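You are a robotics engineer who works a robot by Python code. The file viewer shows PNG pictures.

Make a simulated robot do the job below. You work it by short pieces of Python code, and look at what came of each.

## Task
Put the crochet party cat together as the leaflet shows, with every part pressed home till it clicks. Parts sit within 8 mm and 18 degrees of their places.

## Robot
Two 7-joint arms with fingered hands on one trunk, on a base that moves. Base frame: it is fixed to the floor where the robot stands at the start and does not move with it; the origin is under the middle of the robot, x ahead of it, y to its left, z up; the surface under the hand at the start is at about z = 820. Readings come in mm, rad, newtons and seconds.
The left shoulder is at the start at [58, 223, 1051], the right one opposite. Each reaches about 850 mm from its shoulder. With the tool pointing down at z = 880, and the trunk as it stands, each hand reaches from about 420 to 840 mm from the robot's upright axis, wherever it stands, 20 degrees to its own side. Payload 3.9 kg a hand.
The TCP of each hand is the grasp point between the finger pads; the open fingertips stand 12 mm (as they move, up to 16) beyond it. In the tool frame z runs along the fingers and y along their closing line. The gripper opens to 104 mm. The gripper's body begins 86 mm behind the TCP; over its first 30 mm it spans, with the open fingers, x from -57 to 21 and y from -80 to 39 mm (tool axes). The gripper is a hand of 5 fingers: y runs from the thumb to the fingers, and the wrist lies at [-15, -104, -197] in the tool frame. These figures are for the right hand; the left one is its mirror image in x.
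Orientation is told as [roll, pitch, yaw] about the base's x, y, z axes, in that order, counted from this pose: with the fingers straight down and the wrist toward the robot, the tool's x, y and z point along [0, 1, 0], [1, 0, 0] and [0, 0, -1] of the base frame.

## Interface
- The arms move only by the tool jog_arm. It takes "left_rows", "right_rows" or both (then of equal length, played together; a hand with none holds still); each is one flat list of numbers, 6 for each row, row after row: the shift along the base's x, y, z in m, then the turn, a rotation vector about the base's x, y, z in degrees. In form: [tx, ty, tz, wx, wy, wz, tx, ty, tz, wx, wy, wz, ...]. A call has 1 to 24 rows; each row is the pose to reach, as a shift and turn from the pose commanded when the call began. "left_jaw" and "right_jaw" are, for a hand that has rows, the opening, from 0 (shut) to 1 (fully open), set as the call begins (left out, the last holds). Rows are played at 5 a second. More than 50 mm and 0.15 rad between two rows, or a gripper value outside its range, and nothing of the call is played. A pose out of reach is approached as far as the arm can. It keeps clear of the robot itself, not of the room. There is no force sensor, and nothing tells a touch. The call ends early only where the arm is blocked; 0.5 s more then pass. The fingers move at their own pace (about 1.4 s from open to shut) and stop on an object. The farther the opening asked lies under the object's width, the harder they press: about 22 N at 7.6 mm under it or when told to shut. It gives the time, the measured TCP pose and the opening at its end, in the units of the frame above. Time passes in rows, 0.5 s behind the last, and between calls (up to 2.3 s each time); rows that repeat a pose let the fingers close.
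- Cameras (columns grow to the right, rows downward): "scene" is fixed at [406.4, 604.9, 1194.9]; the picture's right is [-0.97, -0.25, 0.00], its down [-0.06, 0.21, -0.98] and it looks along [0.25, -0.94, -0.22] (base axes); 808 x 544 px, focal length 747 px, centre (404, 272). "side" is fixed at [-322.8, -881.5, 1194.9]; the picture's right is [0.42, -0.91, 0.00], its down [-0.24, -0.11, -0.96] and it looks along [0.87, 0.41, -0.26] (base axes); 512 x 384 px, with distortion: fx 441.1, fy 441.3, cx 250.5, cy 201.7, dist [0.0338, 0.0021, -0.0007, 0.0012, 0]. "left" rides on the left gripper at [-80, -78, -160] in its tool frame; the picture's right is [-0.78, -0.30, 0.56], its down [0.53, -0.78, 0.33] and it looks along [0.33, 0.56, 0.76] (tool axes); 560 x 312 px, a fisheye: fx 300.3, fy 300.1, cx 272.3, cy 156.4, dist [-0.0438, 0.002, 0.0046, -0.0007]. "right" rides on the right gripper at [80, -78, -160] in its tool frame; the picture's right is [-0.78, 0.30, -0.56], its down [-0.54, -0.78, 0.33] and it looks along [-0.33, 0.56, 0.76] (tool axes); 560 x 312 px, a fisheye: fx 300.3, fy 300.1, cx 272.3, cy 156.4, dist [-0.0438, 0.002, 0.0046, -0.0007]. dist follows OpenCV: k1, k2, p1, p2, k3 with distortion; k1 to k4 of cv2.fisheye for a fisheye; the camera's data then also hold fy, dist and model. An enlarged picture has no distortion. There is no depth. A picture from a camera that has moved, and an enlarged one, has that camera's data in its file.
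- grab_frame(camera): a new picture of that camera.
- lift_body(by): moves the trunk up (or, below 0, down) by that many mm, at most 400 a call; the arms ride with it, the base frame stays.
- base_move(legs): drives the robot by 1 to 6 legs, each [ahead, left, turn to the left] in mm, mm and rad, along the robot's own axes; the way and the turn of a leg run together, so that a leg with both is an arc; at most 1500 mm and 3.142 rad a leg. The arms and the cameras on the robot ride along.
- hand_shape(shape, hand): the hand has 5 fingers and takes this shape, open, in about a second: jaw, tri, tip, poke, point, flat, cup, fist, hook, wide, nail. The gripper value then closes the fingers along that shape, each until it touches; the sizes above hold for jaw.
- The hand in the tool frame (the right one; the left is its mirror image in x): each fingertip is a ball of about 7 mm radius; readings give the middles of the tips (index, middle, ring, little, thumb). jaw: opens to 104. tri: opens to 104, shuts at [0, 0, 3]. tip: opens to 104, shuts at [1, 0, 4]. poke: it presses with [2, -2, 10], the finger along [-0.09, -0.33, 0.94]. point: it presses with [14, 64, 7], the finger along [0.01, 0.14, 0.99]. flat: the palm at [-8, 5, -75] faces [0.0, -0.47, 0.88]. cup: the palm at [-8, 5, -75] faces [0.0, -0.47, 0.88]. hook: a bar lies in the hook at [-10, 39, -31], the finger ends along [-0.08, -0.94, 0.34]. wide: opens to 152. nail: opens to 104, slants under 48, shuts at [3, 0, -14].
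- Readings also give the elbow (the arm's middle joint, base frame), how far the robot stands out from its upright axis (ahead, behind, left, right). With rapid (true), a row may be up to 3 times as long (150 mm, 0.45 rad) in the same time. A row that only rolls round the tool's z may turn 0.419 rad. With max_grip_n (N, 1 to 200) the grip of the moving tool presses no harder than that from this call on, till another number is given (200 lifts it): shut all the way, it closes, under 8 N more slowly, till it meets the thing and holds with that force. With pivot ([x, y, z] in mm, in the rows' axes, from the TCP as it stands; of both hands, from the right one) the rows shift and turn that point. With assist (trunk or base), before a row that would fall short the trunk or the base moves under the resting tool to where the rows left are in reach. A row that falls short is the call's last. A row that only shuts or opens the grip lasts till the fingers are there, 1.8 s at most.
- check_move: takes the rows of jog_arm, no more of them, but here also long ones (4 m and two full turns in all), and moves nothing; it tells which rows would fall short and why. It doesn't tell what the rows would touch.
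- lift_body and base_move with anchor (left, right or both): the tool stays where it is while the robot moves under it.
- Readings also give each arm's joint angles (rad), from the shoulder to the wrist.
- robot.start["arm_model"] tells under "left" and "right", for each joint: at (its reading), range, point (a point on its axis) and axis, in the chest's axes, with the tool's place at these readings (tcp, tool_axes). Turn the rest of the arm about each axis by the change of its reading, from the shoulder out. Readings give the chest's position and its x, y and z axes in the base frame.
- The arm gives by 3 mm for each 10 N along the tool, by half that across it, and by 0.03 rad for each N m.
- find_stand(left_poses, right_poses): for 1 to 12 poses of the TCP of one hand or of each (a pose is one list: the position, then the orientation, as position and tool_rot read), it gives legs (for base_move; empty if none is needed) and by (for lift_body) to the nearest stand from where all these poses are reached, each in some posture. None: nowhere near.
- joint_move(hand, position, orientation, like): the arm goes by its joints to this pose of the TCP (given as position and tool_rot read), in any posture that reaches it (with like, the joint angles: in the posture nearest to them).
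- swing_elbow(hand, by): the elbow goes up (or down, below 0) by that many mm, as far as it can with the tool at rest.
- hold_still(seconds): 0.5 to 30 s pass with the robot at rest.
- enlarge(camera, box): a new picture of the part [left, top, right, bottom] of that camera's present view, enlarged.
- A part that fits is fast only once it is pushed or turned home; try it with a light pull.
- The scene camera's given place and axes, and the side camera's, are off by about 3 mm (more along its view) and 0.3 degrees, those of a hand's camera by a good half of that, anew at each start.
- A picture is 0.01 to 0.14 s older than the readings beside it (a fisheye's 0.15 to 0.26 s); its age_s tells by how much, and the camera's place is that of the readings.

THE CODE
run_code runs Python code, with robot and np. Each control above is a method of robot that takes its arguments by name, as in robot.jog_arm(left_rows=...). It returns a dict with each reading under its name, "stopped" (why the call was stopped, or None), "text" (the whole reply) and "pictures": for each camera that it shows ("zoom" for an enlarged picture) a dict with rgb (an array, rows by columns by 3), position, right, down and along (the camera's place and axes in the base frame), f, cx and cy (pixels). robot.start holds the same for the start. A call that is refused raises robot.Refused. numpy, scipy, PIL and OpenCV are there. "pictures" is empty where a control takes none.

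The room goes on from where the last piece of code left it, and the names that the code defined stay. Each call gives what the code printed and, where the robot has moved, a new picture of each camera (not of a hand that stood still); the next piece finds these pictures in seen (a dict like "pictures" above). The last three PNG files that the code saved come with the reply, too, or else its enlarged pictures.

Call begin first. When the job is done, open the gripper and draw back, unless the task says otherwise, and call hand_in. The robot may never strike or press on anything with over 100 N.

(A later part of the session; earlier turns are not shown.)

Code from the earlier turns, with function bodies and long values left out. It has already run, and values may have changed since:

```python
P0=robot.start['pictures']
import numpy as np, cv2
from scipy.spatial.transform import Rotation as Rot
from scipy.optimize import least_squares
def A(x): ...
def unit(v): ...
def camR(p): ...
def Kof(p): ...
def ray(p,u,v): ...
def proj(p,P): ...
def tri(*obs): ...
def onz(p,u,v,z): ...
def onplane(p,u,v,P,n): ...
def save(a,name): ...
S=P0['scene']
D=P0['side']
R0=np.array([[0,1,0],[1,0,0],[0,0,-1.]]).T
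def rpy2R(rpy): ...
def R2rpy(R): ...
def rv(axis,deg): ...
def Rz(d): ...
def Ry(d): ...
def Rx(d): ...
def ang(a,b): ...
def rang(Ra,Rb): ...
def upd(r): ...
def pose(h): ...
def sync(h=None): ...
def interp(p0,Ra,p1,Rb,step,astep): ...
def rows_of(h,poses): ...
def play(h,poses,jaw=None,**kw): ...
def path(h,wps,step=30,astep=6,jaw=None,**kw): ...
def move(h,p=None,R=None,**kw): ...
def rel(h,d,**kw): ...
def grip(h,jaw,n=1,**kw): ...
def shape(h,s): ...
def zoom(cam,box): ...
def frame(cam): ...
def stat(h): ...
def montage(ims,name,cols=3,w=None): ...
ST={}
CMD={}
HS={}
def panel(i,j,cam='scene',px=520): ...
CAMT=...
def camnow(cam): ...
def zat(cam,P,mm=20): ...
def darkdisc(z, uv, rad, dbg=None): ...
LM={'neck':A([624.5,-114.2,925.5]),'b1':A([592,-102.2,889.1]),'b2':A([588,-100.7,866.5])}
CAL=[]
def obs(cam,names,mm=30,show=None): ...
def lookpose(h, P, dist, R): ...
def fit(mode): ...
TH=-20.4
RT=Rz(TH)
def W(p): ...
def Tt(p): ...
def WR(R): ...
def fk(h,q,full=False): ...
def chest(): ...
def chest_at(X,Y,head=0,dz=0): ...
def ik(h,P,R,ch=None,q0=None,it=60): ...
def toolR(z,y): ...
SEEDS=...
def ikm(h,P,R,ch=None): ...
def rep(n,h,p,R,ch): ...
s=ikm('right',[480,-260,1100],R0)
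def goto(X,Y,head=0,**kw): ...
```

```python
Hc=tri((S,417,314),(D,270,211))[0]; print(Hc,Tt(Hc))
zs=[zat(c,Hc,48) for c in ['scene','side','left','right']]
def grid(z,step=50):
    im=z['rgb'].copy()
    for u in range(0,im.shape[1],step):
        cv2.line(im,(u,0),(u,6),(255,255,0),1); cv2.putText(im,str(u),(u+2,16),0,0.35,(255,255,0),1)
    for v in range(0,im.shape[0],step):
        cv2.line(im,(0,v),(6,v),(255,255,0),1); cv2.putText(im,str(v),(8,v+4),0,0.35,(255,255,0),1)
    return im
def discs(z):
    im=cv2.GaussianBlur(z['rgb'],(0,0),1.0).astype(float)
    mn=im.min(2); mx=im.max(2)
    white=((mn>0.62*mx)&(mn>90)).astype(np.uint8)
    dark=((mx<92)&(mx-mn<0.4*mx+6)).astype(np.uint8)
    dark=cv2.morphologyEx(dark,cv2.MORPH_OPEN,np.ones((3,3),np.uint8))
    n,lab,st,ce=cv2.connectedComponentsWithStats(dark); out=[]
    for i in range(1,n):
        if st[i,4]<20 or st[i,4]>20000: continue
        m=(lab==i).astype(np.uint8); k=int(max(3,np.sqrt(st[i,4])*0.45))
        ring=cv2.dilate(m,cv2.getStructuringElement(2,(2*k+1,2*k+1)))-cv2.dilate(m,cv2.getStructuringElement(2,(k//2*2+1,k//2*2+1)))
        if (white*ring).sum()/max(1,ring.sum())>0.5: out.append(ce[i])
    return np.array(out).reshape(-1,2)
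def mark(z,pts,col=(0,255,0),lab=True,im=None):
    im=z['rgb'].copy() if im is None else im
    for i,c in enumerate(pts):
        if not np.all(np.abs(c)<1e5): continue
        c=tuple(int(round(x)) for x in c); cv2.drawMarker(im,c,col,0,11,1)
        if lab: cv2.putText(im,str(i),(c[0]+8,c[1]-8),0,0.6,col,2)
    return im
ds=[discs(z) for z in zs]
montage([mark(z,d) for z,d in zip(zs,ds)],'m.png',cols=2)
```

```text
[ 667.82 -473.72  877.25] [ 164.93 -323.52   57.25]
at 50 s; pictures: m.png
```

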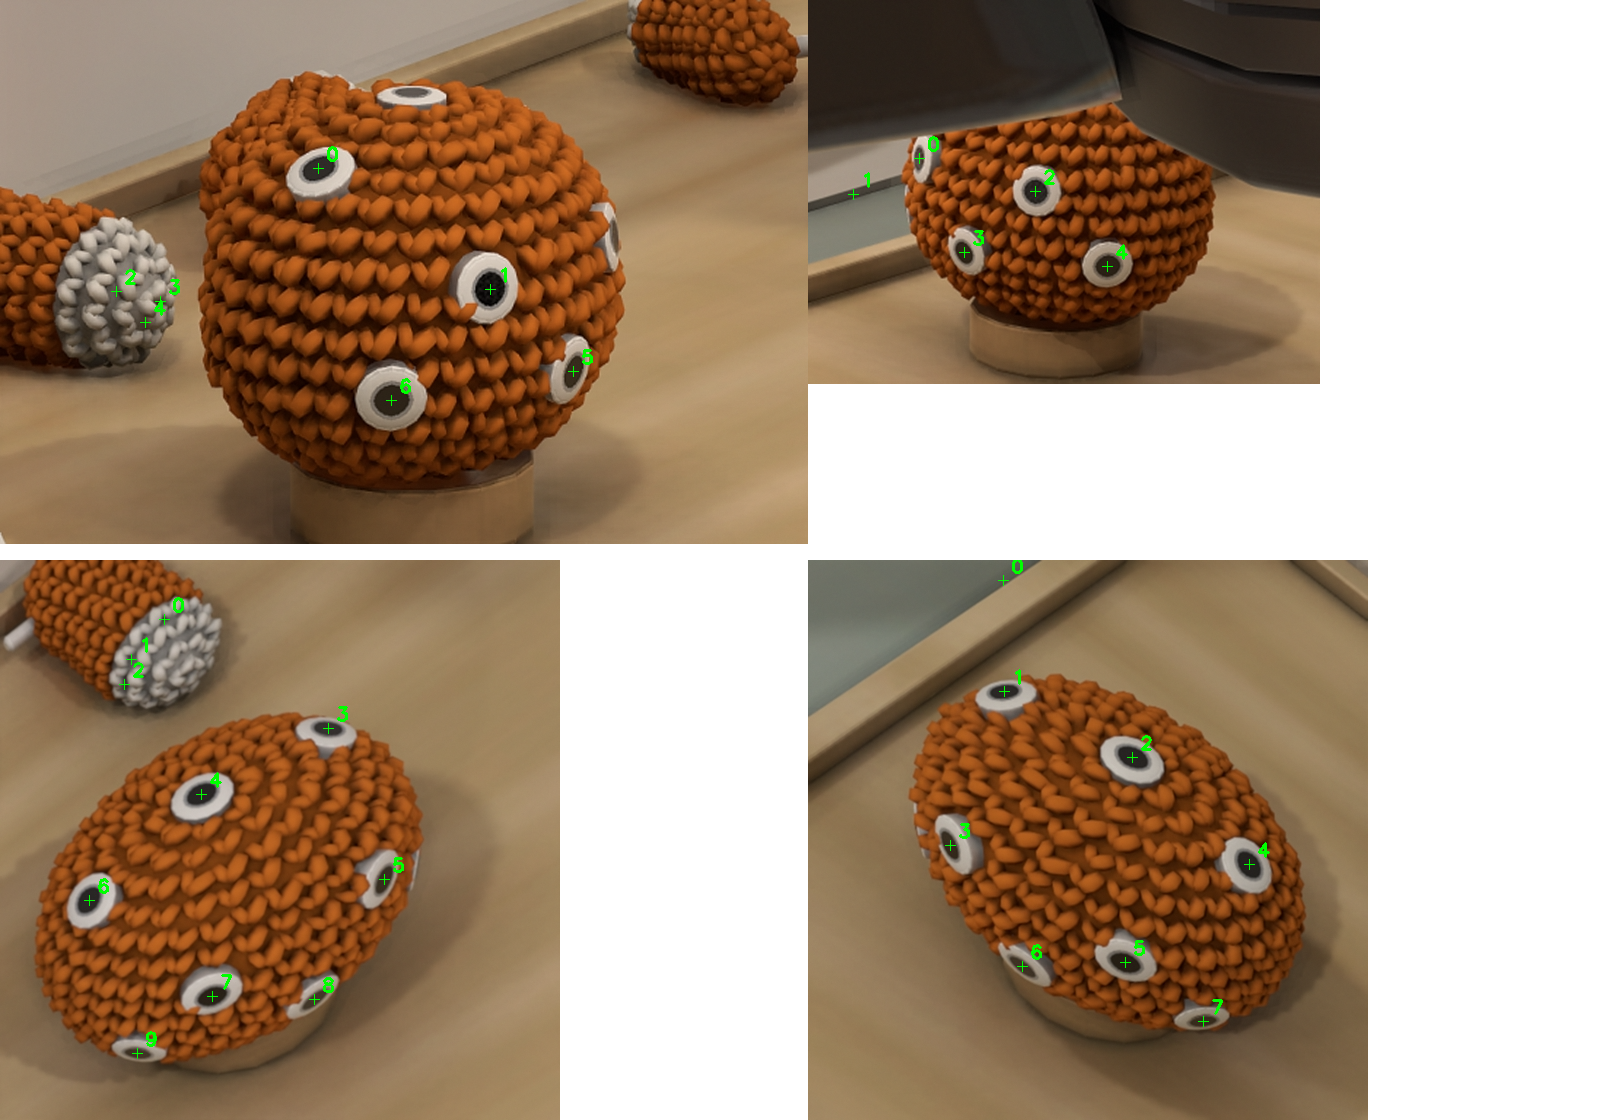

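```python
idx={'earP':{0:0,2:6,3:1},'top':{2:4,3:2},'earM':{2:3,3:4},'eyeP':{0:1,1:0,2:7,3:3},'eyeM':{1:2,2:5,3:5},'muz':{0:5,1:3,2:8,3:6},'chP':{0:6,2:9},'chM':{1:4,3:7}}
for n,d in idx.items():
    X,e=tri(*[(zs[k],*ds[k][i]) for k,i in d.items()]); LM[n]=X; print(n,Tt(X),e)
HEAD=list(idx)
CAL=[c for c in CAL]
def strip(z): return {k:v for k,v in z.items() if k!='rgb'}
def obsgroup(cam,names,mm=45,show=None,tol=7):
    Ps=np.array([LM[n] for n in names]); z=zat(cam,Ps.mean(0),mm); d=discs(z); uv=proj(z,Ps); got={}
    if len(d):
        sc=z['f']/np.linalg.norm(Ps.mean(0)-z['position'])
        for n,u in zip(names,uv):
            if n in NRM and NRM[n]@unit(z['position']-LM[n])<0.3: continue
            k=np.linalg.norm(d-u,axis=1).argmin()
            if np.linalg.norm(d[k]-u)<tol*sc: got[n]=d[k]; CAL.append((cam,strip(z),n,d[k],None))
    if show is not None: show.append(mark(z,list(got.values()),lab=False))
    return got
hc=(LM['earP']+LM['earM'])/2*[1,1,0]+[0,0,LM['top'][2]-33]
NRM={n:unit(LM[n]-hc) for n in HEAD}
for cam in ['scene','side','left','right']: print(cam,list(obsgroup(cam,HEAD)))
LM['muztop']=W(Tt(A([516.9,-534.5,853]))+[0,0,7]); LM['hattop']=A([443.5,-729.6,875])
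sh=[]
for cam in ['scene','side','right']:
    for n in ['muztop','hattop']: print(cam,obsgroup(cam,[n],20,sh))
montage(sh,'m.png',cols=3,w=300)
poses=[]
for (yaw,pit,rol,dist) in [(0,-10,0,300),(30,-20,0,290),(60,-10,10,290),(0,-35,0,330),(20,-20,30,330),(-20,-10,25,320),(10,-10,-15,290)]:
    R=WR(Rz(yaw)@Ry(pit)@Rx(rol)@R0); p=lookpose('right',hc+[0,0,15],dist,R); poses.append((p,R)); s=ikm('right',p,R); print(Tt(p).round(),round(s['err']),round(s['marg'],2),Tt(s['elbow']).round(),Tt(p+R@CAMT['right'][0]).round())
```

```text
earP [ 163.01 -290.18   82.82] [2.61 4.34 3.44]
top [ 170.31 -317.41   82.04] [1.79 1.79]
earM [ 170.33 -346.18   74.65] [1.74 1.74]
eyeP [ 134.37 -299.43   65.1 ] [2.82 3.18 5.21 2.39]
eyeM [ 137.07 -337.79   63.24] [3.28 4.17 2.03]
muz [ 130.15 -319.24   46.15] [3.   2.98 5.1  2.3 ]
chP [ 138.88 -279.66   49.86] [1.07 1.07]
chM [ 145.76 -355.36   49.2 ] [0.4 0.4]
scene ['earP', 'eyeP', 'muz', 'chP']
side ['eyeP', 'eyeM', 'muz', 'chM']
left ['earP', 'top', 'eyeM', 'chP']
right ['earP', 'top', 'earM', 'eyeP', 'eyeM', 'muz', 'chM']
scene {'muztop': array([414.55, 271.41])}
scene {'hattop': array([410.99, 279.93])}
side {'muztop': array([243.96, 204.32])}
side {'hattop': array([256.99, 181.41])}
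right {'muztop': array([285.49, 255.9 ])}
right {}
[  93. -368.  158.] 0 0.52 [-165. -651.  258.] [ -11. -289.  304.]
[ 121. -403.  137.] 0 0.82 [-206. -705.  173.] [ -29. -399.  262.]
[ 192. -409.  140.] 1 0.09 [-135. -530.  276.] [  96. -476.  297.]
[  33. -365.  132.] 0 0.31 [-202. -643.   88.] [-122. -287.  220.]
[ 112. -452.  126.] 0 0.96 [-245. -724.  118.] [  -9. -509.  268.]
[  58. -381.  143.] 0 0.5 [-195. -697.  197.] [ -41. -341.  306.]
[ 102. -354.  160.] 0 0.47 [-152. -616.  272.] [ -16. -255.  280.]
at 50 s; pictures: m.png
```

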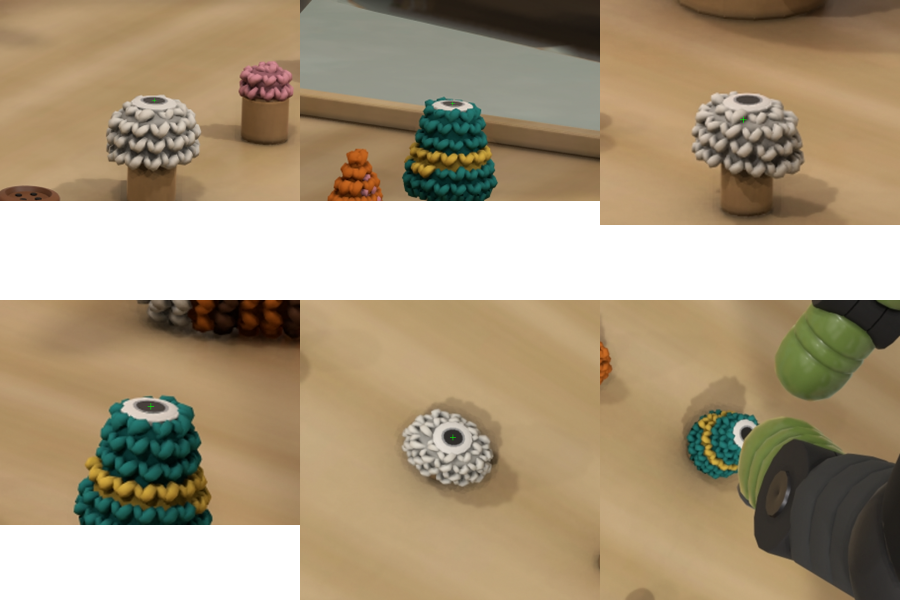

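```python
for i,c in enumerate(CAL):
    if c[0]=='side' and c[2]=='muztop': CAL[i]=(c[0],c[1],c[2],A([251.5,169.5]),None)
for n in ['muztop','hattop']:
    LM[n]=tri(*[(c[1],*c[3]) for c in CAL if c[2]==n])[0]; NRM[n]=A([0,0,1]); print(Tt(LM[n]))
move('left',W([-40,60,270]),WR(R0))
R=WR(Rz(48)@Ry(-20)@Rx(10)@R0); poses[2]=(lookpose('right',hc+[0,0,15],290,R),R)
sh=[]
for p,R in poses:
    if not move('right',p,R): break
    o=obsgroup('right',HEAD,show=sh); print(list(o),pose('right')[0]-p)
    for n in ['b1','b2','neck']:
        u,v=proj(camnow('right'),LM[n])
        if 40<u<250 and 30<v<280: print('  ',obsgroup('right',[n],20,tol=9))
montage(sh,'m.png',cols=4,w=300)
```

```text
[  45.18 -430.73   42.11]
[  43.45 -641.45   55.19]
['earP', 'top', 'earM', 'eyeP', 'eyeM', 'muz'] [ 3.33  2.27 -1.94]
['top', 'earM', 'eyeP', 'eyeM', 'muz', 'chM'] [ 1.16  0.98 -0.7 ]
['top', 'earM', 'eyeM', 'chM'] [-1.25  2.72 -2.18]
['earP', 'top', 'eyeP', 'eyeM', 'muz', 'chP'] [-0.1   1.15 -2.69]
['top', 'earM', 'eyeP', 'eyeM', 'muz', 'chM'] [1.25 0.58 0.02]
['earP', 'top', 'earM', 'eyeP', 'eyeM', 'muz'] [ 1.4  -0.47 -1.26]
['earP', 'top', 'eyeP', 'eyeM', 'muz'] [-0.37  1.08 -2.42]
at 68 s; pictures: scene, right, left, side, m.png
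```

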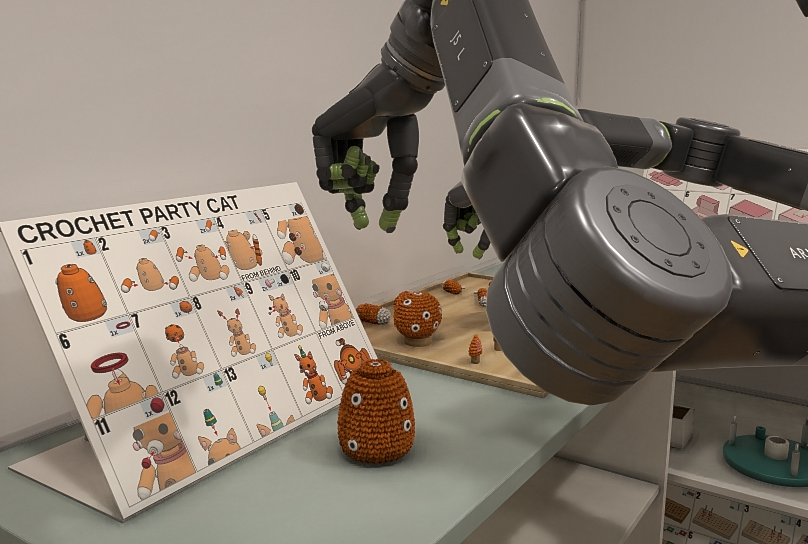

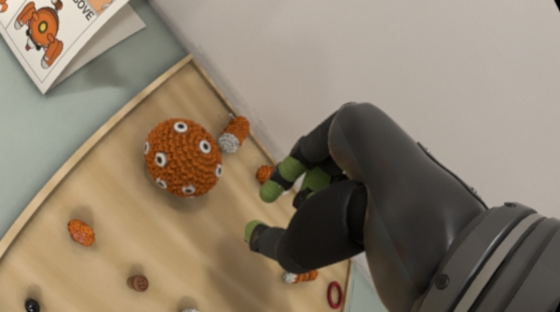

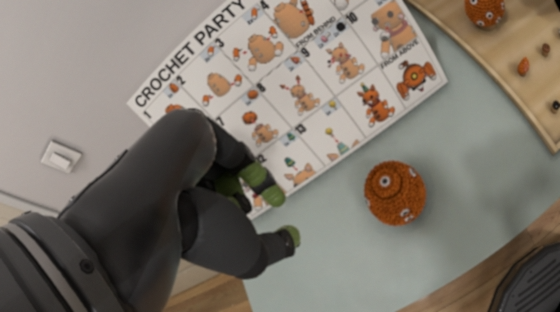

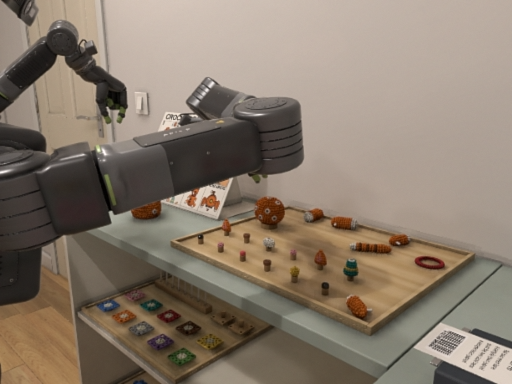

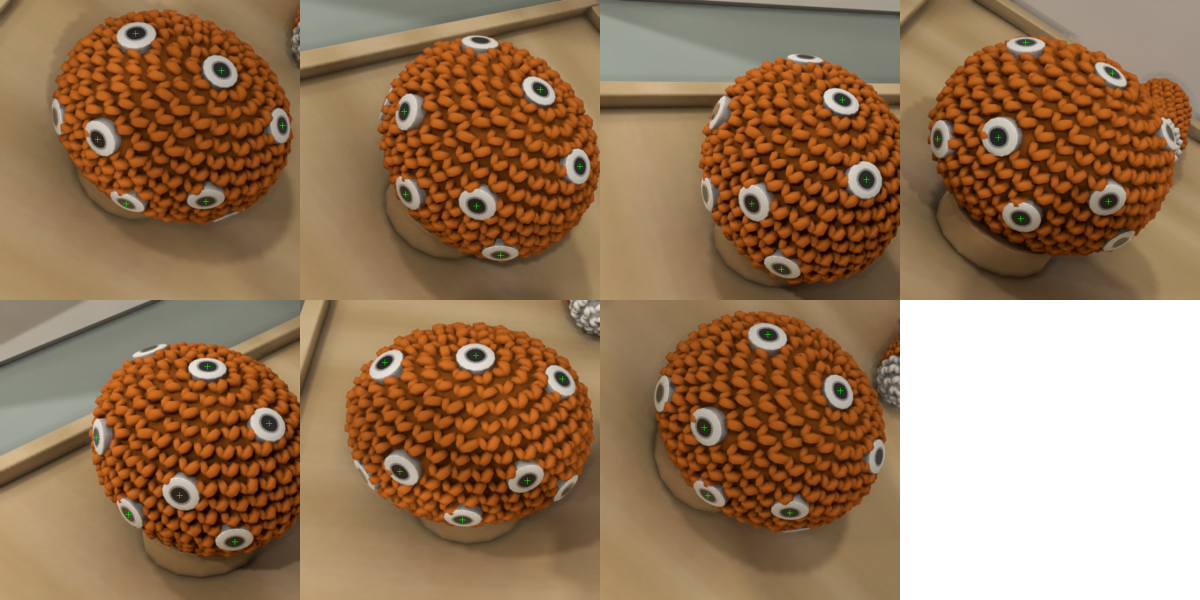

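```python
PARTS={n:onz(D,*uv,839) for n,uv in dict(l1=(314,215),l2=(345,223),l3=(400,240),tail=(371,247),l4=(357,306),ring=(430,263)).items()}
for n,p in PARTS.items(): print(n,Tt(p))
VIEW={}
def survey(n,yaw,pit,rol,dist,mm=45):
    R=WR(Rz(yaw)@Ry(pit)@Rx(rol)@R0); p=lookpose('right',PARTS[n],dist,R); s=ikm('right',p,R)
    print(n,Tt(p).round(),round(s['err']),round(s['marg'],2),Tt(s['elbow']).round())
    return p,R
pl=[('l1',0,-15,0,330),('l2',0,-15,0,320),('l3',0,-15,0,320),('tail',0,-5,0,310),('l4',0,0,0,300)]
ps=[survey(*a) for a in pl]
```

```text
l1 [ 318.87 -346.14   19.  ]
l2 [ 319.31 -445.95   19.  ]
l3 [ 302.15 -606.41   19.  ]
tail [ 214.76 -583.37   19.  ]
l4 [ -38.16 -707.56   19.  ]
ring [ 220.38 -712.84   19.  ]
l1 [ 217. -393.  129.] 0 0.75 [-149. -602.  200.]
l2 [ 224. -494.  121.] 0 0.84 [-174. -657.  187.]
l3 [ 207. -655.  121.] 0 0.94 [-225. -727.  183.]
tail [ 144. -633.  128.] 0 0.74 [-242. -749.  209.]
l4 [ -95. -758.  125.] 0 0.55 [-496. -827.  290.]
at 68 s; pictures: none, as the robot has not moved
```

```python
ims=[]
for a,(p,R) in zip(pl,ps):
    n=a[0]
    if n=='l4': move('right',W([50,-700,150]),R)
    if not move('right',p,R): break
    z=zat('right',PARTS[n],45); VIEW.setdefault(n,[]).append(z); ims.append(grid(z))
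    if n=='tail':
        z=zat('right',PARTS['ring'],40); VIEW['ring']=[z]; ring_im=grid(z)
    for m in ['muztop','hattop']:
        u,v=proj(camnow('right'),LM[m])
        if 30<u<245 and 20<v<290: print(n,obsgroup('right',[m],20,tol=9))
montage(ims+[ring_im],'m.png',cols=3)
```

```text
l4 {'hattop': array([284.17, 268.85])}
at 78 s; pictures: scene, right, side, m.png
```

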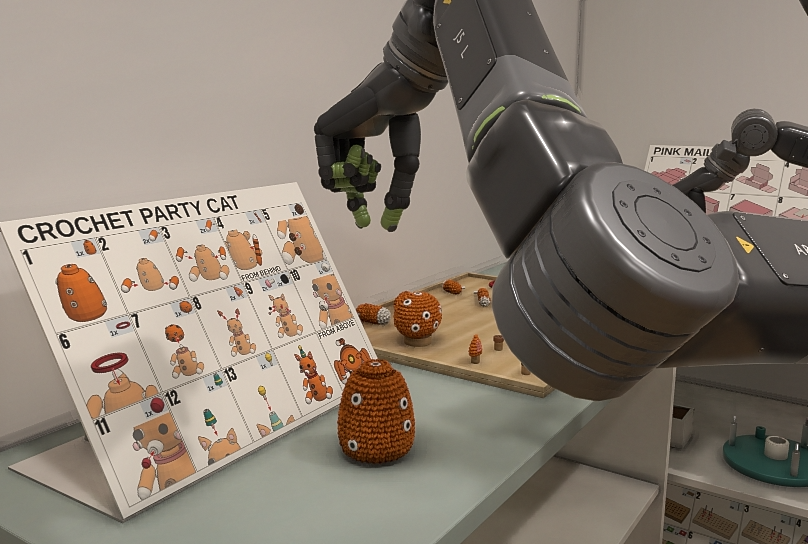

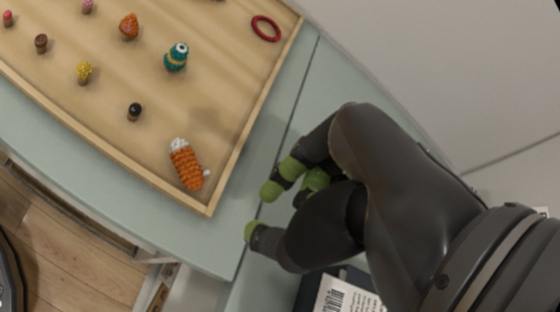

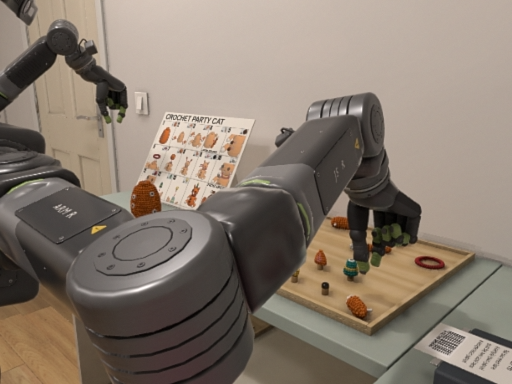

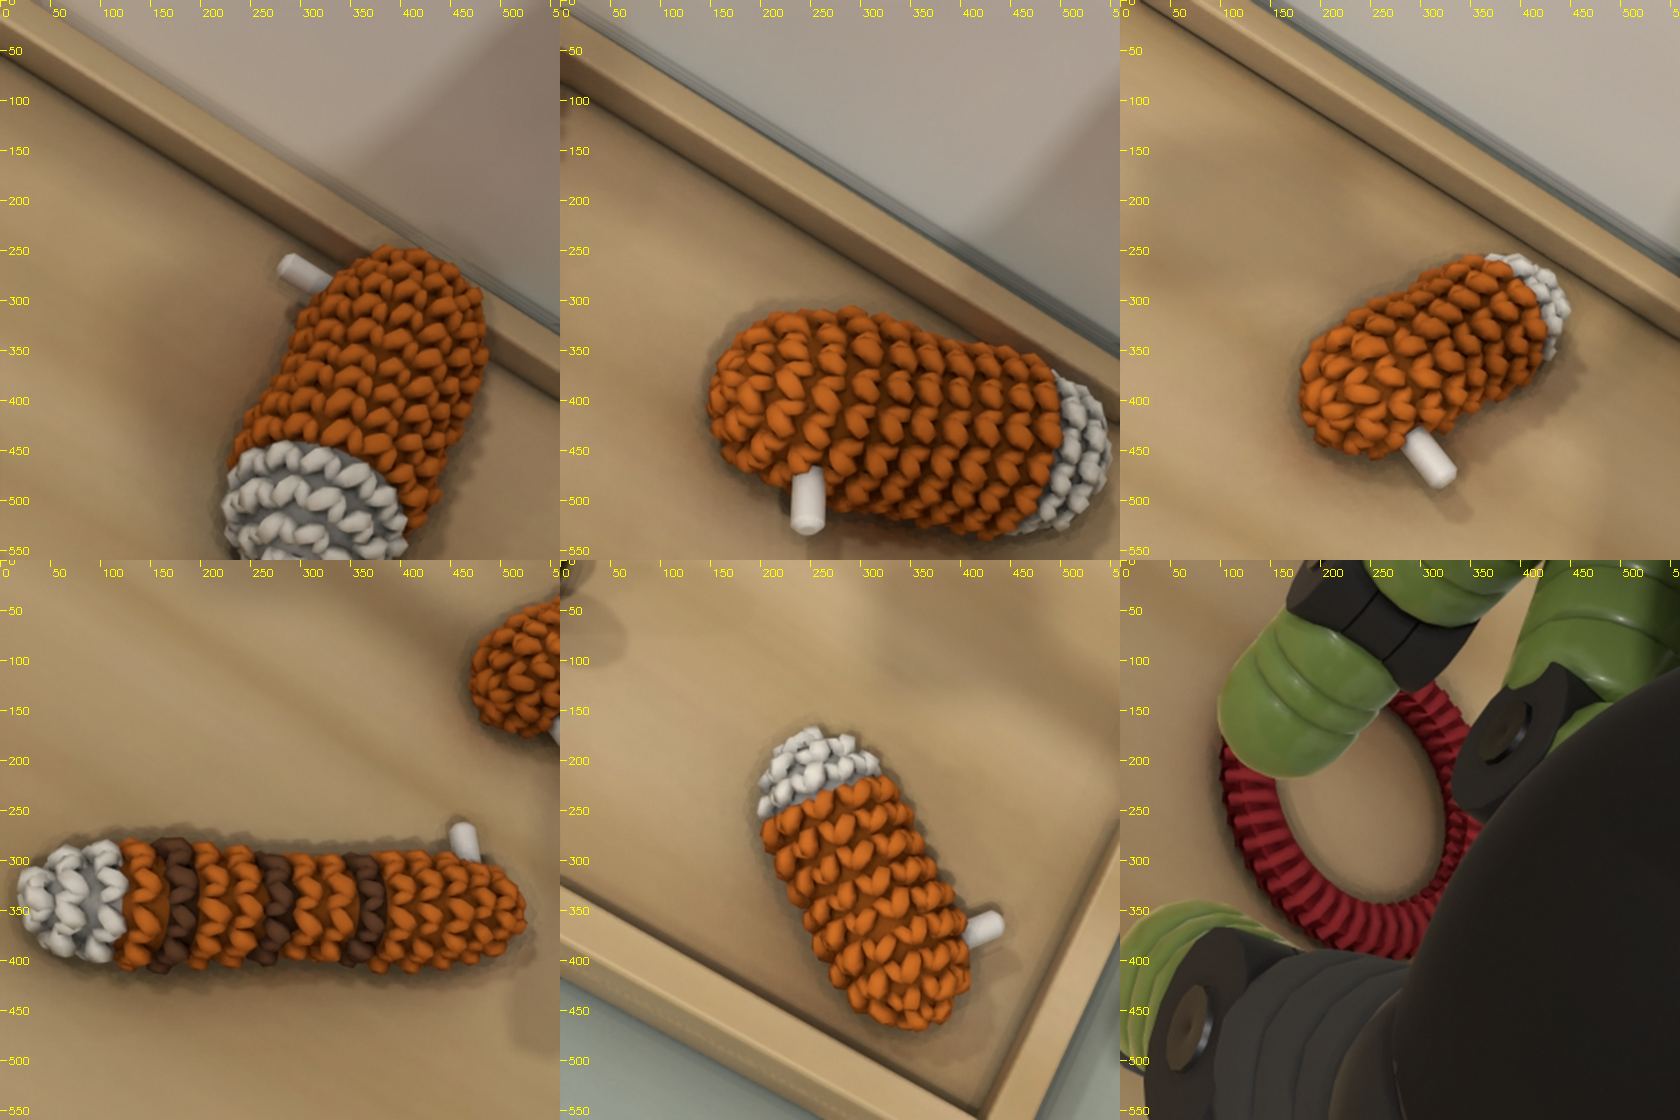

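```python
lib5=r'''
CAMT['left']=(A([-80,-78,-160.]),CAMT['left'][1]); CAMT['right']=(A([80,-78,-160.]),np.diag([-1,1,1])@CAMT['left'][1]@np.diag([-1,1,1]))
ERR={c:np.zeros(6) for c in ['scene','side','left','right']}
def campose(cam,tool=None,e=None):
    e=ERR[cam] if e is None else e
    dR=Rot.from_rotvec(e[3:]/1000).as_matrix()
    if cam in('scene','side'): return A(P0[cam]['position'])+e[:3], camR(P0[cam])@dR
    p,R=tool; t,C=CAMT[cam]; return p+R@(t+e[:3]), R@C@dR
def fix(z,cam=None,tool=None):
    cam=cam or z['cam']; z['cam']=cam
    if cam in('left','right'): z['tool']=tool or z.get('tool') or pose(cam)
    o,M=campose(cam,z.get('tool')); z.update(position=o,right=M[:,0],down=M[:,1],along=M[:,2]); return z
def camnow(cam):
    d=dict(P0[cam]); d.pop('tool',None); return fix(d,cam)
_zat0=zat
def zat(cam,P,mm=20): return fix(_zat0(cam,P,mm))
'''
print(rang(CAMT['right'][1],np.diag([-1,1,1])@CAMT['left'][1]@np.diag([-1,1,1])))
open('lib5.py','w').write(lib5); exec(lib5)
def bundle(data,base=True):
    names=sorted({c[2] for c in data}); names=[n for n in names if sum(c[2]==n for c in data)>1]; data=[c for c in data if c[2] in names]
    key=lambda c:(c[0],tuple(c[1]['tool'][0].round(0))) if c[0] in('left','right') else None
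    views=sorted({key(c) for c in data if key(c)}); cams=['scene','side','left','right']
    nv=len(views); nl=len(names)
    def res(x,raw=False):
        E=x[:24].reshape(4,6); X=x[24:24+3*nl].reshape(-1,3); V=x[24+3*nl:-3].reshape(-1,6); b=x[-3:]; out=[]
        for c in data:
            cam,z=c[0],c[1]; tool=None
            if key(c):
                v=V[views.index(key(c))]; p,R=z['tool']; tool=(p+v[:3],Rot.from_rotvec(v[3:]/1000).as_matrix()@R)
                if c[4] is not None: Q=Rot.from_rotvec([0,0,b[2]/1000]).as_matrix(); tool=(Q@tool[0]+[b[0],b[1],0],Q@tool[1])
            o,M=campose(cam,tool,E[cams.index(cam)]); q=M.T@(X[names.index(c[2])]-o)
            d=unit([(c[3][0]-z['cx'])/z['f'],(c[3][1]-z['cy'])/z['f'],1]); out+=list(np.cross(q,d)[:2]/0.15)
        if raw: return A(out).reshape(-1,2)*0.15
        return np.r_[out,(E/A([[3,3,3,5,5,5]]*2+[[1.7,1.7,1.7,3,3,3]]*2)).ravel(),(V/[.6,.6,.6,2,2,2]).ravel(),b/(A([5,5,5]) if base else 0.01)]
    s=least_squares(res,np.r_[np.zeros(24),np.concatenate([LM[n] for n in names]),np.zeros(6*nv+3)],loss='soft_l1',f_scale=2)
    sd=np.sqrt(np.diag(np.linalg.inv(s.jac.T@s.jac)))
    r=res(s.x,True); print('rms',r.std(),'worst',[(data[i][0],data[i][2],r[i]) for i in np.argsort(-np.abs(r).max(1))[:3]])
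    print(s.x[:24].reshape(4,6)); print('sd',sd[:24].reshape(4,6)); print('base',s.x[-3:],sd[-3:]); print('view noise',s.x[24+3*nl:-3].reshape(-1,6).std(0))
    return dict(zip(cams,s.x[:24].reshape(4,6))),dict(zip(names,s.x[24:24+3*nl].reshape(-1,3)))
E_,L_=bundle(CAL)
for n in L_: print(n,Tt(L_[n]))
```

```text
0.14781362581429774
rms 0.035913317897689506 worst [('right', 'eyeM', array([0.07, 0.1 ])), ('right', 'earP', array([-0.09,  0.  ])), ('left', 'neck', array([0.08, 0.  ]))]
[[ 0.34  2.89 -2.58  0.34 -4.45  1.84]
 [ 2.3   1.48 -1.22 -3.91  0.06 -2.41]
 [-1.52  1.72 -0.51  2.47  0.23  2.11]
 [ 0.62 -1.28 -1.25 -0.12  0.55 -0.88]]
sd [[2.41 2.01 2.23 2.01 2.1  2.19]
 [2.3  1.82 2.31 1.97 1.81 2.03]
 [1.09 1.09 1.13 2.52 2.25 2.34]
 [0.83 0.8  0.83 2.14 2.18 1.71]]
base [-0.91 -0.74 -0.58] [1.09 2.68 4.31]
view noise [0.34 0.42 0.28 0.56 0.53 0.73]
b1 [-32.64  -0.03  64.8 ]
b2 [-36.76  -0.16  40.83]
chM [ 148.6  -352.92   43.53]
chP [ 148.4  -284.4    43.45]
earM [ 167.7  -346.97   80.24]
earP [ 167.45 -290.06   80.19]
eyeM [ 138.03 -338.55   61.5 ]
eyeP [ 137.81 -298.72   61.58]
hattop [  48.68 -638.08   50.69]
muz [ 133.62 -318.68   42.56]
muztop [  48.17 -428.84   37.24]
neck [  4.82   0.67 100.79]
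top [ 167.57 -318.49   87.67]
at 78 s; pictures: none, as the robot has not moved
```

```python
ERR.update(E_); LM.update(L_)
for n in VIEW:
    for z in VIEW[n]: fix(z,'right')
move('right',W([-60,-560,330]),WR(R0))
ims=[]
for n in ['l1','l2','l3','tail','l4']:
    z=zat('side',PARTS[n],36); VIEW[n].append(z); ims.append(grid(z))
z=zat('side',PARTS['ring'],36); VIEW['ring'].append(z); ims.append(grid(z))
montage(ims,'m.png',cols=3)
```

```text
at 81 s; pictures: scene, right, side, m.png
```

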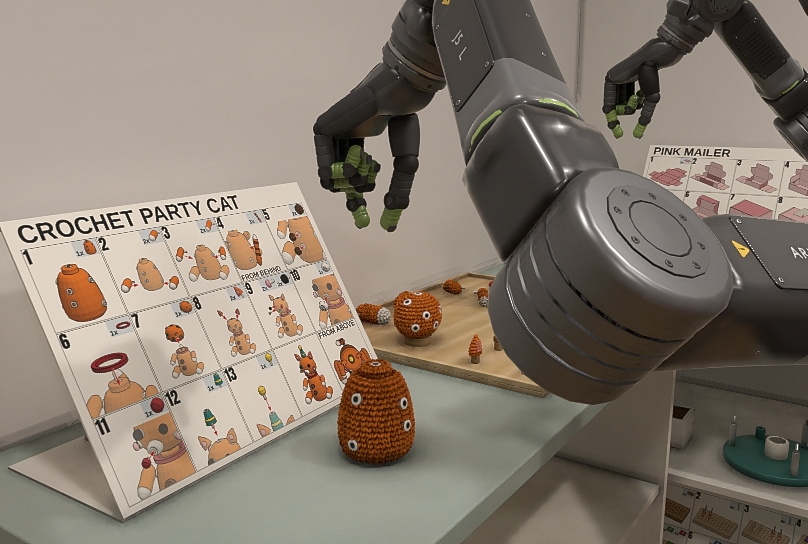

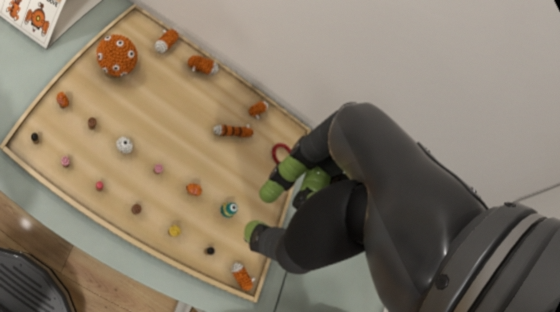

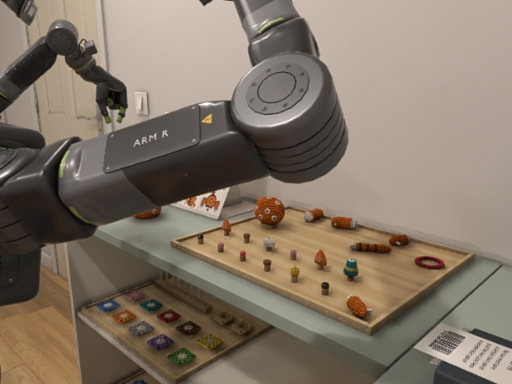

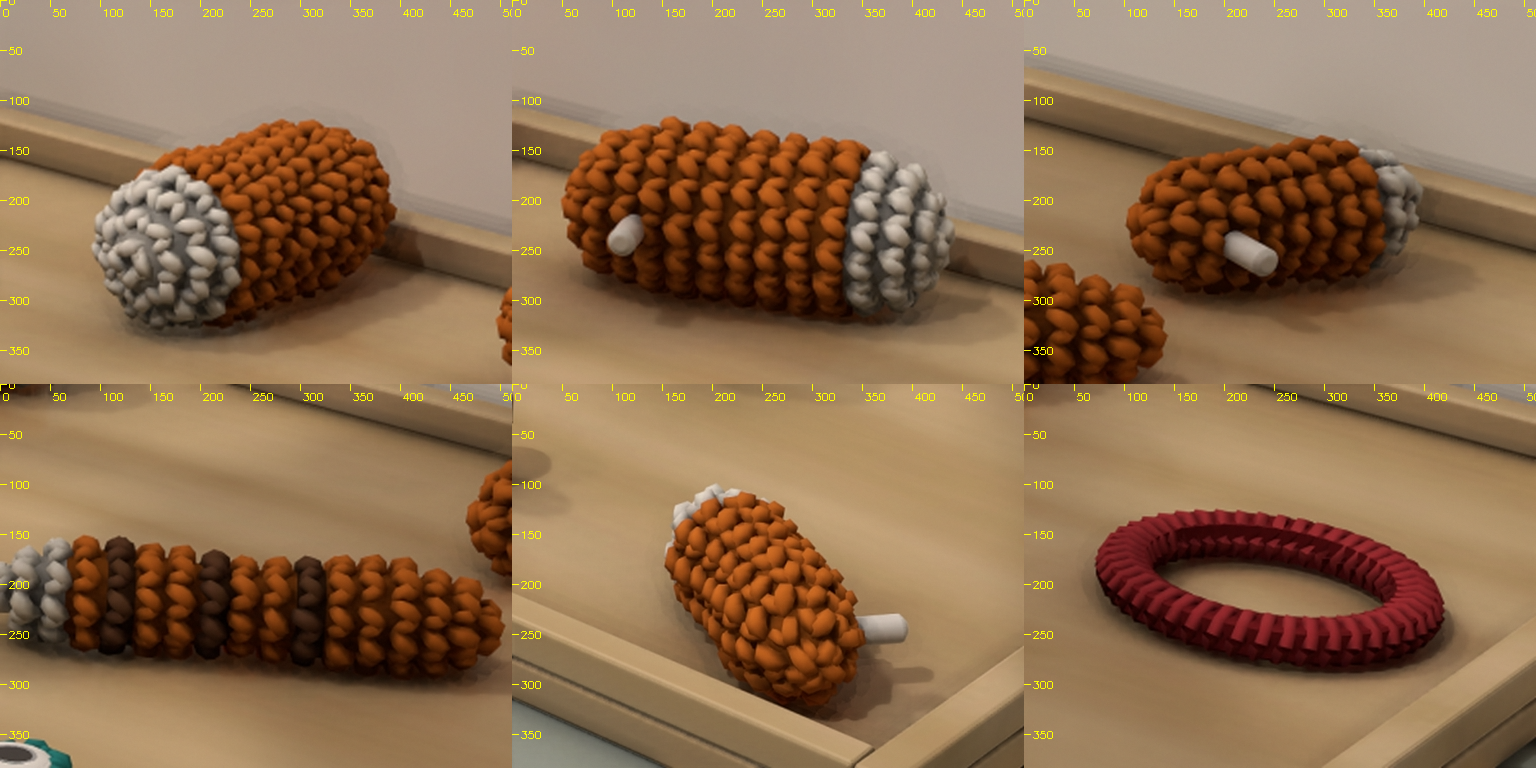

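```python
lib6=r'''
def rays(z,uv):
    uv=np.atleast_2d(uv); d=np.c_[(uv[:,0]-z['cx'])/z['f'],(uv[:,1]-z['cy'])/z['f'],np.ones(len(uv))]@camR(z).T
    return A(z['position']), d/np.linalg.norm(d,axis=1)[:,None]
def orange(z):
    im=cv2.GaussianBlur(z['rgb'],(0,0),1.2).astype(float); r,g,b=im[...,0],im[...,1],im[...,2]
    return ((r>1.7*g)&(r>2.6*b)&(r>35)).astype(np.uint8)
def outline(z,mask,seed,close=9):
    m=cv2.morphologyEx(mask,cv2.MORPH_CLOSE,cv2.getStructuringElement(2,(close,close)))
    n,lab,st,ce=cv2.connectedComponentsWithStats(m)
    ys,xs=np.nonzero(m); big=st[lab[ys,xs],4]>150; ys,xs=ys[big],xs[big]; k=np.argmin((xs-seed[0])**2+(ys-seed[1])**2)
    c=max(cv2.findContours((lab==lab[ys[k],xs[k]]).astype(np.uint8),cv2.RETR_EXTERNAL,cv2.CHAIN_APPROX_NONE)[0],key=len)[:,0].astype(float)
    H,Wd=mask.shape; c=c[(c[:,0]>2)&(c[:,1]>2)&(c[:,0]<Wd-3)&(c[:,1]<H-3)]
    return c[::4]
def segdist(o,d,a,b):
    ts=np.linspace(0,1,60)[:,None]; P=a+(b-a)*ts-o
    return np.sqrt(np.maximum((P**2).sum(1)[None]-(d@P.T)**2,0)).min(1)
def fitcap(views,H,a,Lc,r,zc=None,fixr=False,show=None,mask=orange):
    cs=[outline(z,mask(z),proj(z,H+a*Lc*0.4)) for z in views]; rs=[rays(z,c) for z,c in zip(views,cs)]
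    def res(x):
        ax=unit(x[3:6]); out=[]
        for o,d in rs:
            e=segdist(o,d,x[:3],x[:3]+ax*Lc)-x[6]; out+=list(e)
        out.append((np.linalg.norm(x[3:6])-1)*10); out.append((x[6]-r)*(30 if fixr else 0.01))
        return A(out)
    def res2(x):
        e=res(x); e[:-2]=np.sign(e[:-2])*np.sqrt(np.log1p((e[:-2]/fs)**2))*fs
        return e if zc is None else np.r_[e,(x[2]-zc)*20,x[5]*300]
    x=np.r_[H,a,r]
    for fs in (3,1,0.6): x=least_squares(res2,x).x
    if show is not None:
        for z,c,(o,d) in zip(views,cs,rs):
            im=z['rgb'].copy(); e=segdist(o,d,x[:3],x[:3]+unit(x[3:6])*Lc)-x[6]
            for p,k in zip(c,e): cv2.circle(im,(int(p[0]),int(p[1])),1,(0,255,0) if abs(k)<1 else (0,0,255),-1)
            show.append(mark(z,proj(z,[x[:3],x[:3]+unit(x[3:6])*Lc]),im=im))
    return x[:3],unit(x[3:6]),x[6]
'''
open('lib6.py','w').write(lib6); exec(lib6)
man={'l1':((400,320),(315,530),(305,200),(165,250)),'l2':((235,395),(470,455),(130,200),(365,235)),
     'l3':((245,395),(390,310),(170,225),(335,200)),'l4':((345,405),(262,225),(275,255),(210,165)),'tail':((470,350),(75,345),(450,235),(40,205))}
LIMB={}; sh=[]
for n,(a,b,c,d) in man.items():
    zr,zs_=VIEW[n]; H,e1=tri((zr,*a),(zs_,*c)); Pw,e2=tri((zr,*b),(zs_,*d)); Lc=np.linalg.norm(Pw-H)
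    H2,ax,r=fitcap([zr,zs_],H,unit(Pw-H),Lc,14,show=sh); LIMB[n]=dict(H=H2,a=ax,r=r,L=Lc)
    print(n,'man',Tt(H),Tt(Pw),e1,e2,'fit',Tt(H2),RT.T@ax,r.round(2),Lc.round(1))
montage(sh,'m.png',cols=4,w=350)
for n,a,b in [('l2',(247,520),(108,240)),('l3',(323,476),(243,264)),('l4',(437,362),(390,246))]:
    X,e=tri((VIEW[n][0],*a),(VIEW[n][1],*b)); d=X-LIMB[n]['H']; al=d@LIMB[n]['a']; print(n,'peg tip',Tt(X),e,'along',al.round(1),'radial',RT.T@(d-al*LIMB[n]['a']),np.linalg.norm(d-al*LIMB[n]['a']))
zs_=VIEW['l4'][1]; zr=VIEW['l4'][0]
print('tray corner inner top',Tt(tri((zs_,360,368),(zr,422,550))[0]))
print('wall foot',Tt(onz(VIEW['l2'][0],330,150,832)),Tt(onz(VIEW['l2'][1],100,130,832)))
```

```text
l1 man [ 315.13 -362.16   23.26] [ 269.7  -364.49   23.34] [2.28 2.28] [1.2 1.2] fit [ 315.02 -364.85   21.3 ] [-1.    0.01  0.04] 15.8 45.5
l2 man [ 283.5  -443.62   25.53] [ 298.01 -483.     24.98] [0.82 0.82] [0.67 0.67] fit [ 285.88 -447.6    23.47] [ 0.39 -0.92 -0.  ] 15.72 42.0
l3 man [ 271.59 -606.38   20.88] [ 302.57 -621.19   21.6 ] [0.25 0.25] [0.59 0.59] fit [ 273.88 -606.97   20.88] [ 0.9  -0.37 -0.24] 11.72 34.4
l4 man [ -56.74 -723.6    20.56] [ -34.88 -696.39   18.94] [0.6 0.6] [0.43 0.43] fit [ -55.72 -723.14   20.32] [ 0.66  0.74 -0.14] 11.72 34.9
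tail man [ 221.56 -616.51   17.7 ] [ 182.77 -558.26   18.04] [1.32 1.32] [0.75 0.75] fit [ 221.05 -616.49   17.15] [-0.55  0.84  0.02] 9.11 70.0
l2 peg tip [ 263.82 -453.47   25.32] [1.54 1.54] along -3.3 radial [-20.78  -8.88   1.84] 22.67541936557407
l3 peg tip [ 265.75 -623.26   20.05] [0.52 0.52] along -1.2 radial [ -7.09 -16.71  -1.11] 18.18850946560106
l4 peg tip [ -39.69 -734.97   19.88] [0.12 0.12] along 1.9 radial [ 14.76 -13.25  -0.16] 19.832261039478944
tray corner inner top [ -70.16 -748.5    15.03]
wall foot [ 356.36 -439.86   12.  ] [ 348.88 -391.23   12.  ]
at 81 s; pictures: m.png
```

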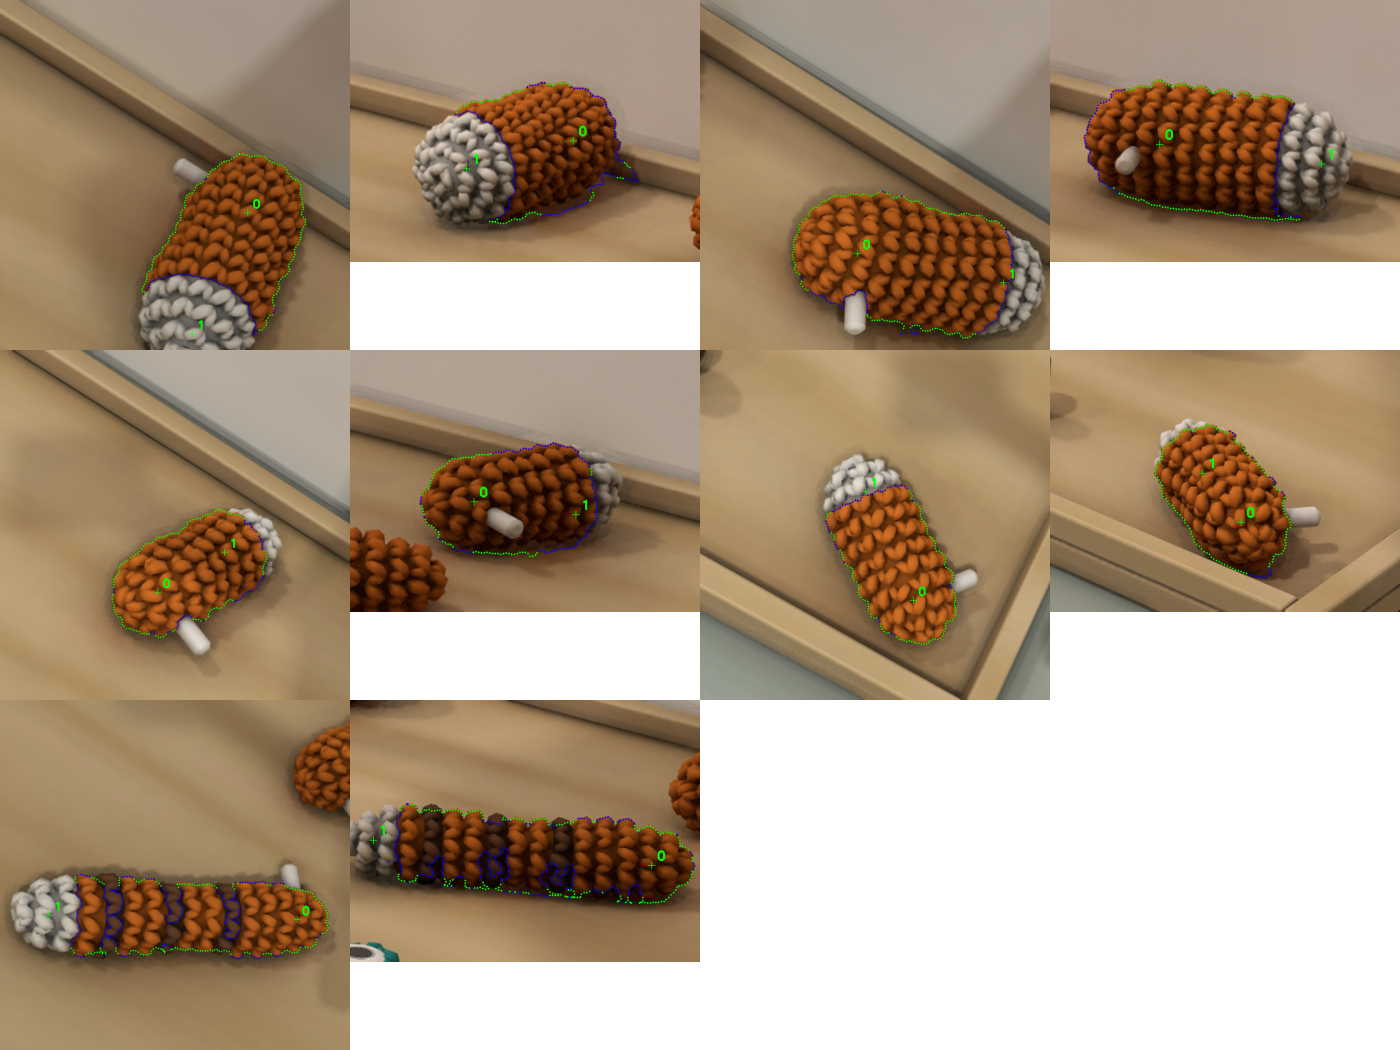

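```python
def toolgrid(z,p,R,x=0,ys=range(-80,81,20),zs=range(-120,21,20)):
    im=z['rgb'].copy()
    for y in ys:
        a,b=proj(z,[p+R@[x,y,zs[0]],p+R@[x,y,zs[-1]]]); cv2.line(im,tuple(a.astype(int)),tuple(b.astype(int)),(0,200,255) if y else (255,0,0),1); cv2.putText(im,str(y),tuple((a+[-10,-5]).astype(int)),0,0.45,(0,0,255),1)
    for k in zs:
        a,b=proj(z,[p+R@[x,ys[0],k],p+R@[x,ys[-1],k]]); cv2.line(im,tuple(a.astype(int)),tuple(b.astype(int)),(0,200,255) if k else (255,0,0),1); cv2.putText(im,str(k),tuple((b+[-38,5]).astype(int)),0,0.45,(0,0,255),1)
    return im
ims=[]
for k in [('tri',0.3),('tip',0.3),('tip',0.0)]:
    z=fix(dict(HS[k][0]),'scene'); ims.append(toolgrid(z,A([539.4,41,1062]),R0)[100:544,330:808])
montage(ims,'m.png')
for X,Y,hd in [(-513,-286,0),(-500,-400,20),(-480,-450,25)]:
    ch=chest_at(X,Y,hd); print(X,Y,hd)
    rep('l1','right',[292,-365,24],toolR([.5,0,-.87],[0,1,0]),ch)
    rep('l1 b','right',[292,-365,24],toolR([.64,0,-.77],[0,1,0]),ch)
    rep('l2','right',[291,-460,24],Rz(23)@Ry(-15)@R0,ch)
    rep('l3','right',[285,-612,21],Rz(66)@Rx(0)@R0,ch)
```

```text
-513 -286 0
l1             err  43.9 marg 0.00 q [ 1.66 -0.07 -0.67  0.03  1.34 -1.08 -1.86] elb [-128. -476.  224.] wr [ 173. -461.  194.]
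l1 b           err   4.3 marg 0.15 q [ 1.63  0.02 -1.21  0.19 -1.22  0.9   1.21] elb [-128. -498.  204.] wr [ 173. -469.  184.]
l2             err   0.0 marg 0.57 q [ 1.45  0.23 -0.73  0.61  1.01 -0.84 -0.29] elb [-142. -574.  155.] wr [ 157. -533.  187.]
l3             err 126.7 marg 0.40 q [ 1.6   0.44 -0.99  0.43  1.61 -1.45 -1.25] elb [-153. -636.  201.] wr [ 147. -675.  221.]
-500 -400 20
l1             err   0.0 marg 0.84 q [ 1.39  0.45 -0.77  0.87  1.24 -1.08 -1.24] elb [ -53. -613.  142.] wr [ 207. -469.  202.]
l1 b           err   0.0 marg 0.95 q [ 1.56  0.64 -1.39  1.08 -1.61  0.67  2.05] elb [ -52. -668.  188.] wr [ 177. -469.  185.]
l2             err   0.0 marg 1.08 q [ 1.26  0.75 -0.87  1.28  0.83 -0.93  0.37] elb [ -81. -712.  129.] wr [ 157. -533.  188.]
l3             err   6.6 marg 0.19 q [ 1.6   0.59 -0.42  0.22  1.12 -1.47 -1.3 ] elb [ -48. -661.  212.] wr [ 251. -712.  219.]
-480 -450 25
l1             err   0.0 marg 0.96 q [ 1.35  0.56 -0.85  1.07  1.22 -1.04 -1.02] elb [ -19. -660.  136.] wr [ 207. -469.  202.]
l1 b           err   0.0 marg 1.02 q [ 1.27  0.62 -0.86  1.24  1.07 -0.91 -0.95] elb [ -28. -683.  120.] wr [ 177. -469.  185.]
l2             err   0.0 marg 1.02 q [ 1.23  0.83 -0.9   1.44  0.74 -0.99  0.58] elb [ -45. -752.  130.] wr [ 157. -533.  188.]
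l3             err   0.0 marg 0.60 q [ 1.34  0.86 -0.67  0.82  1.49 -1.41 -0.93] elb [ -38. -757.  161.] wr [ 256. -714.  218.]
at 81 s; pictures: m.png
```

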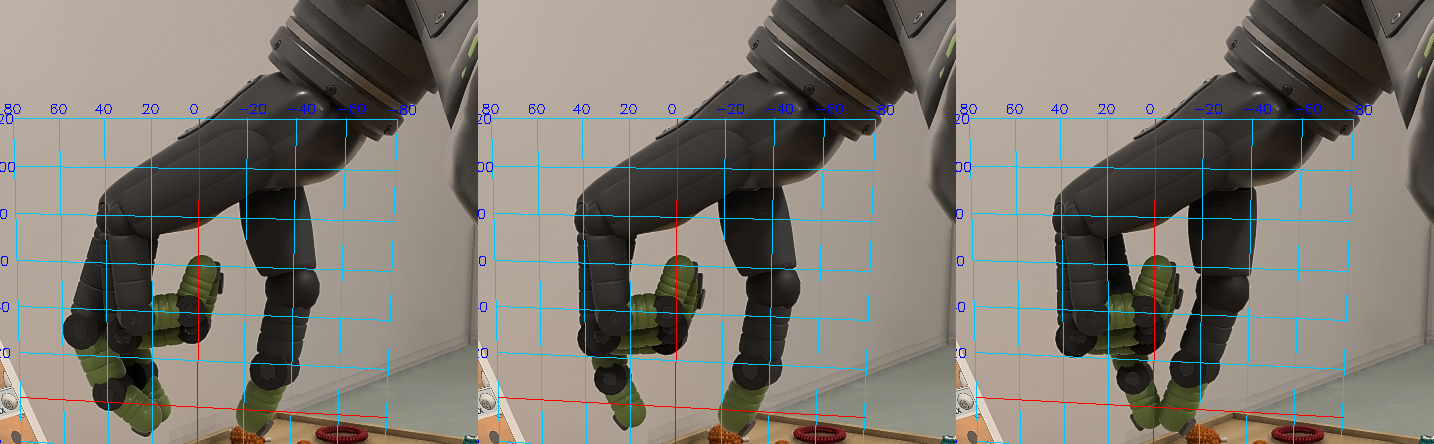

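```python
move('right',W([-20,-520,250]),WR(R0))
r=upd(robot.lift_body(by=80)); sync(); print(ST['chest position'],ST['chest axes'],ST['trunk travel left (down, up)'])
goto(-495,-370,18)
print(Tt(ST['chest position']),Tt(pose('right')[0]),Tt(ST['right_elbow']),Tt(pose('left')[0]),ST['stands out'])
def rep(n,h,p,R,ch=None):
    s=ik(h,W(p),WR(R),ch); print(f"{n:14s} err {s['err']:5.1f} marg {s['marg']:.2f} q",s['q'],'elb',Tt(s['elbow']).round(),'wr',Tt(s['wrist']).round())
rep('l1','right',[292,-365,24],toolR([.5,0,-.87],[0,1,0]))
rep('l2','right',[291,-460,24],Rz(23)@Ry(-15)@R0)
rep('l3','right',[285,-612,21],Rz(66)@R0)
```

```text
[32.3, -198.2, 1145.1] [[0.9347, -0.3496, -0.0646], [0.3503, 0.9367, -0.0005], [0.0607, -0.0222, 0.9979]] [-260.0, 131.0]
base at [-496. -369.] 18.4
[-507.79 -373.1   326.4 ] [  47.02 -434.25  329.7 ] [-105.37 -705.26  332.1 ] [-155.73  108.63  351.2 ] [540.0, 388.0, 572.0, 524.0]
l1             err   0.0 marg 0.28 q [ 1.3   0.22 -0.48  0.32  1.16 -0.96 -1.72] elb [ -88. -534.  236.] wr [ 207. -469.  203.]
l2             err   0.0 marg 0.93 q [ 1.04  0.58 -0.73  0.97  0.83 -0.73  0.1 ] elb [-120. -656.  179.] wr [ 157. -533.  188.]
l3             err  76.6 marg 0.40 q [ 1.25  0.62 -0.51  0.43  1.27 -1.39 -1.29] elb [ -98. -663.  239.] wr [ 203. -691.  230.]
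at 86 s; pictures: scene, right, left, side
```

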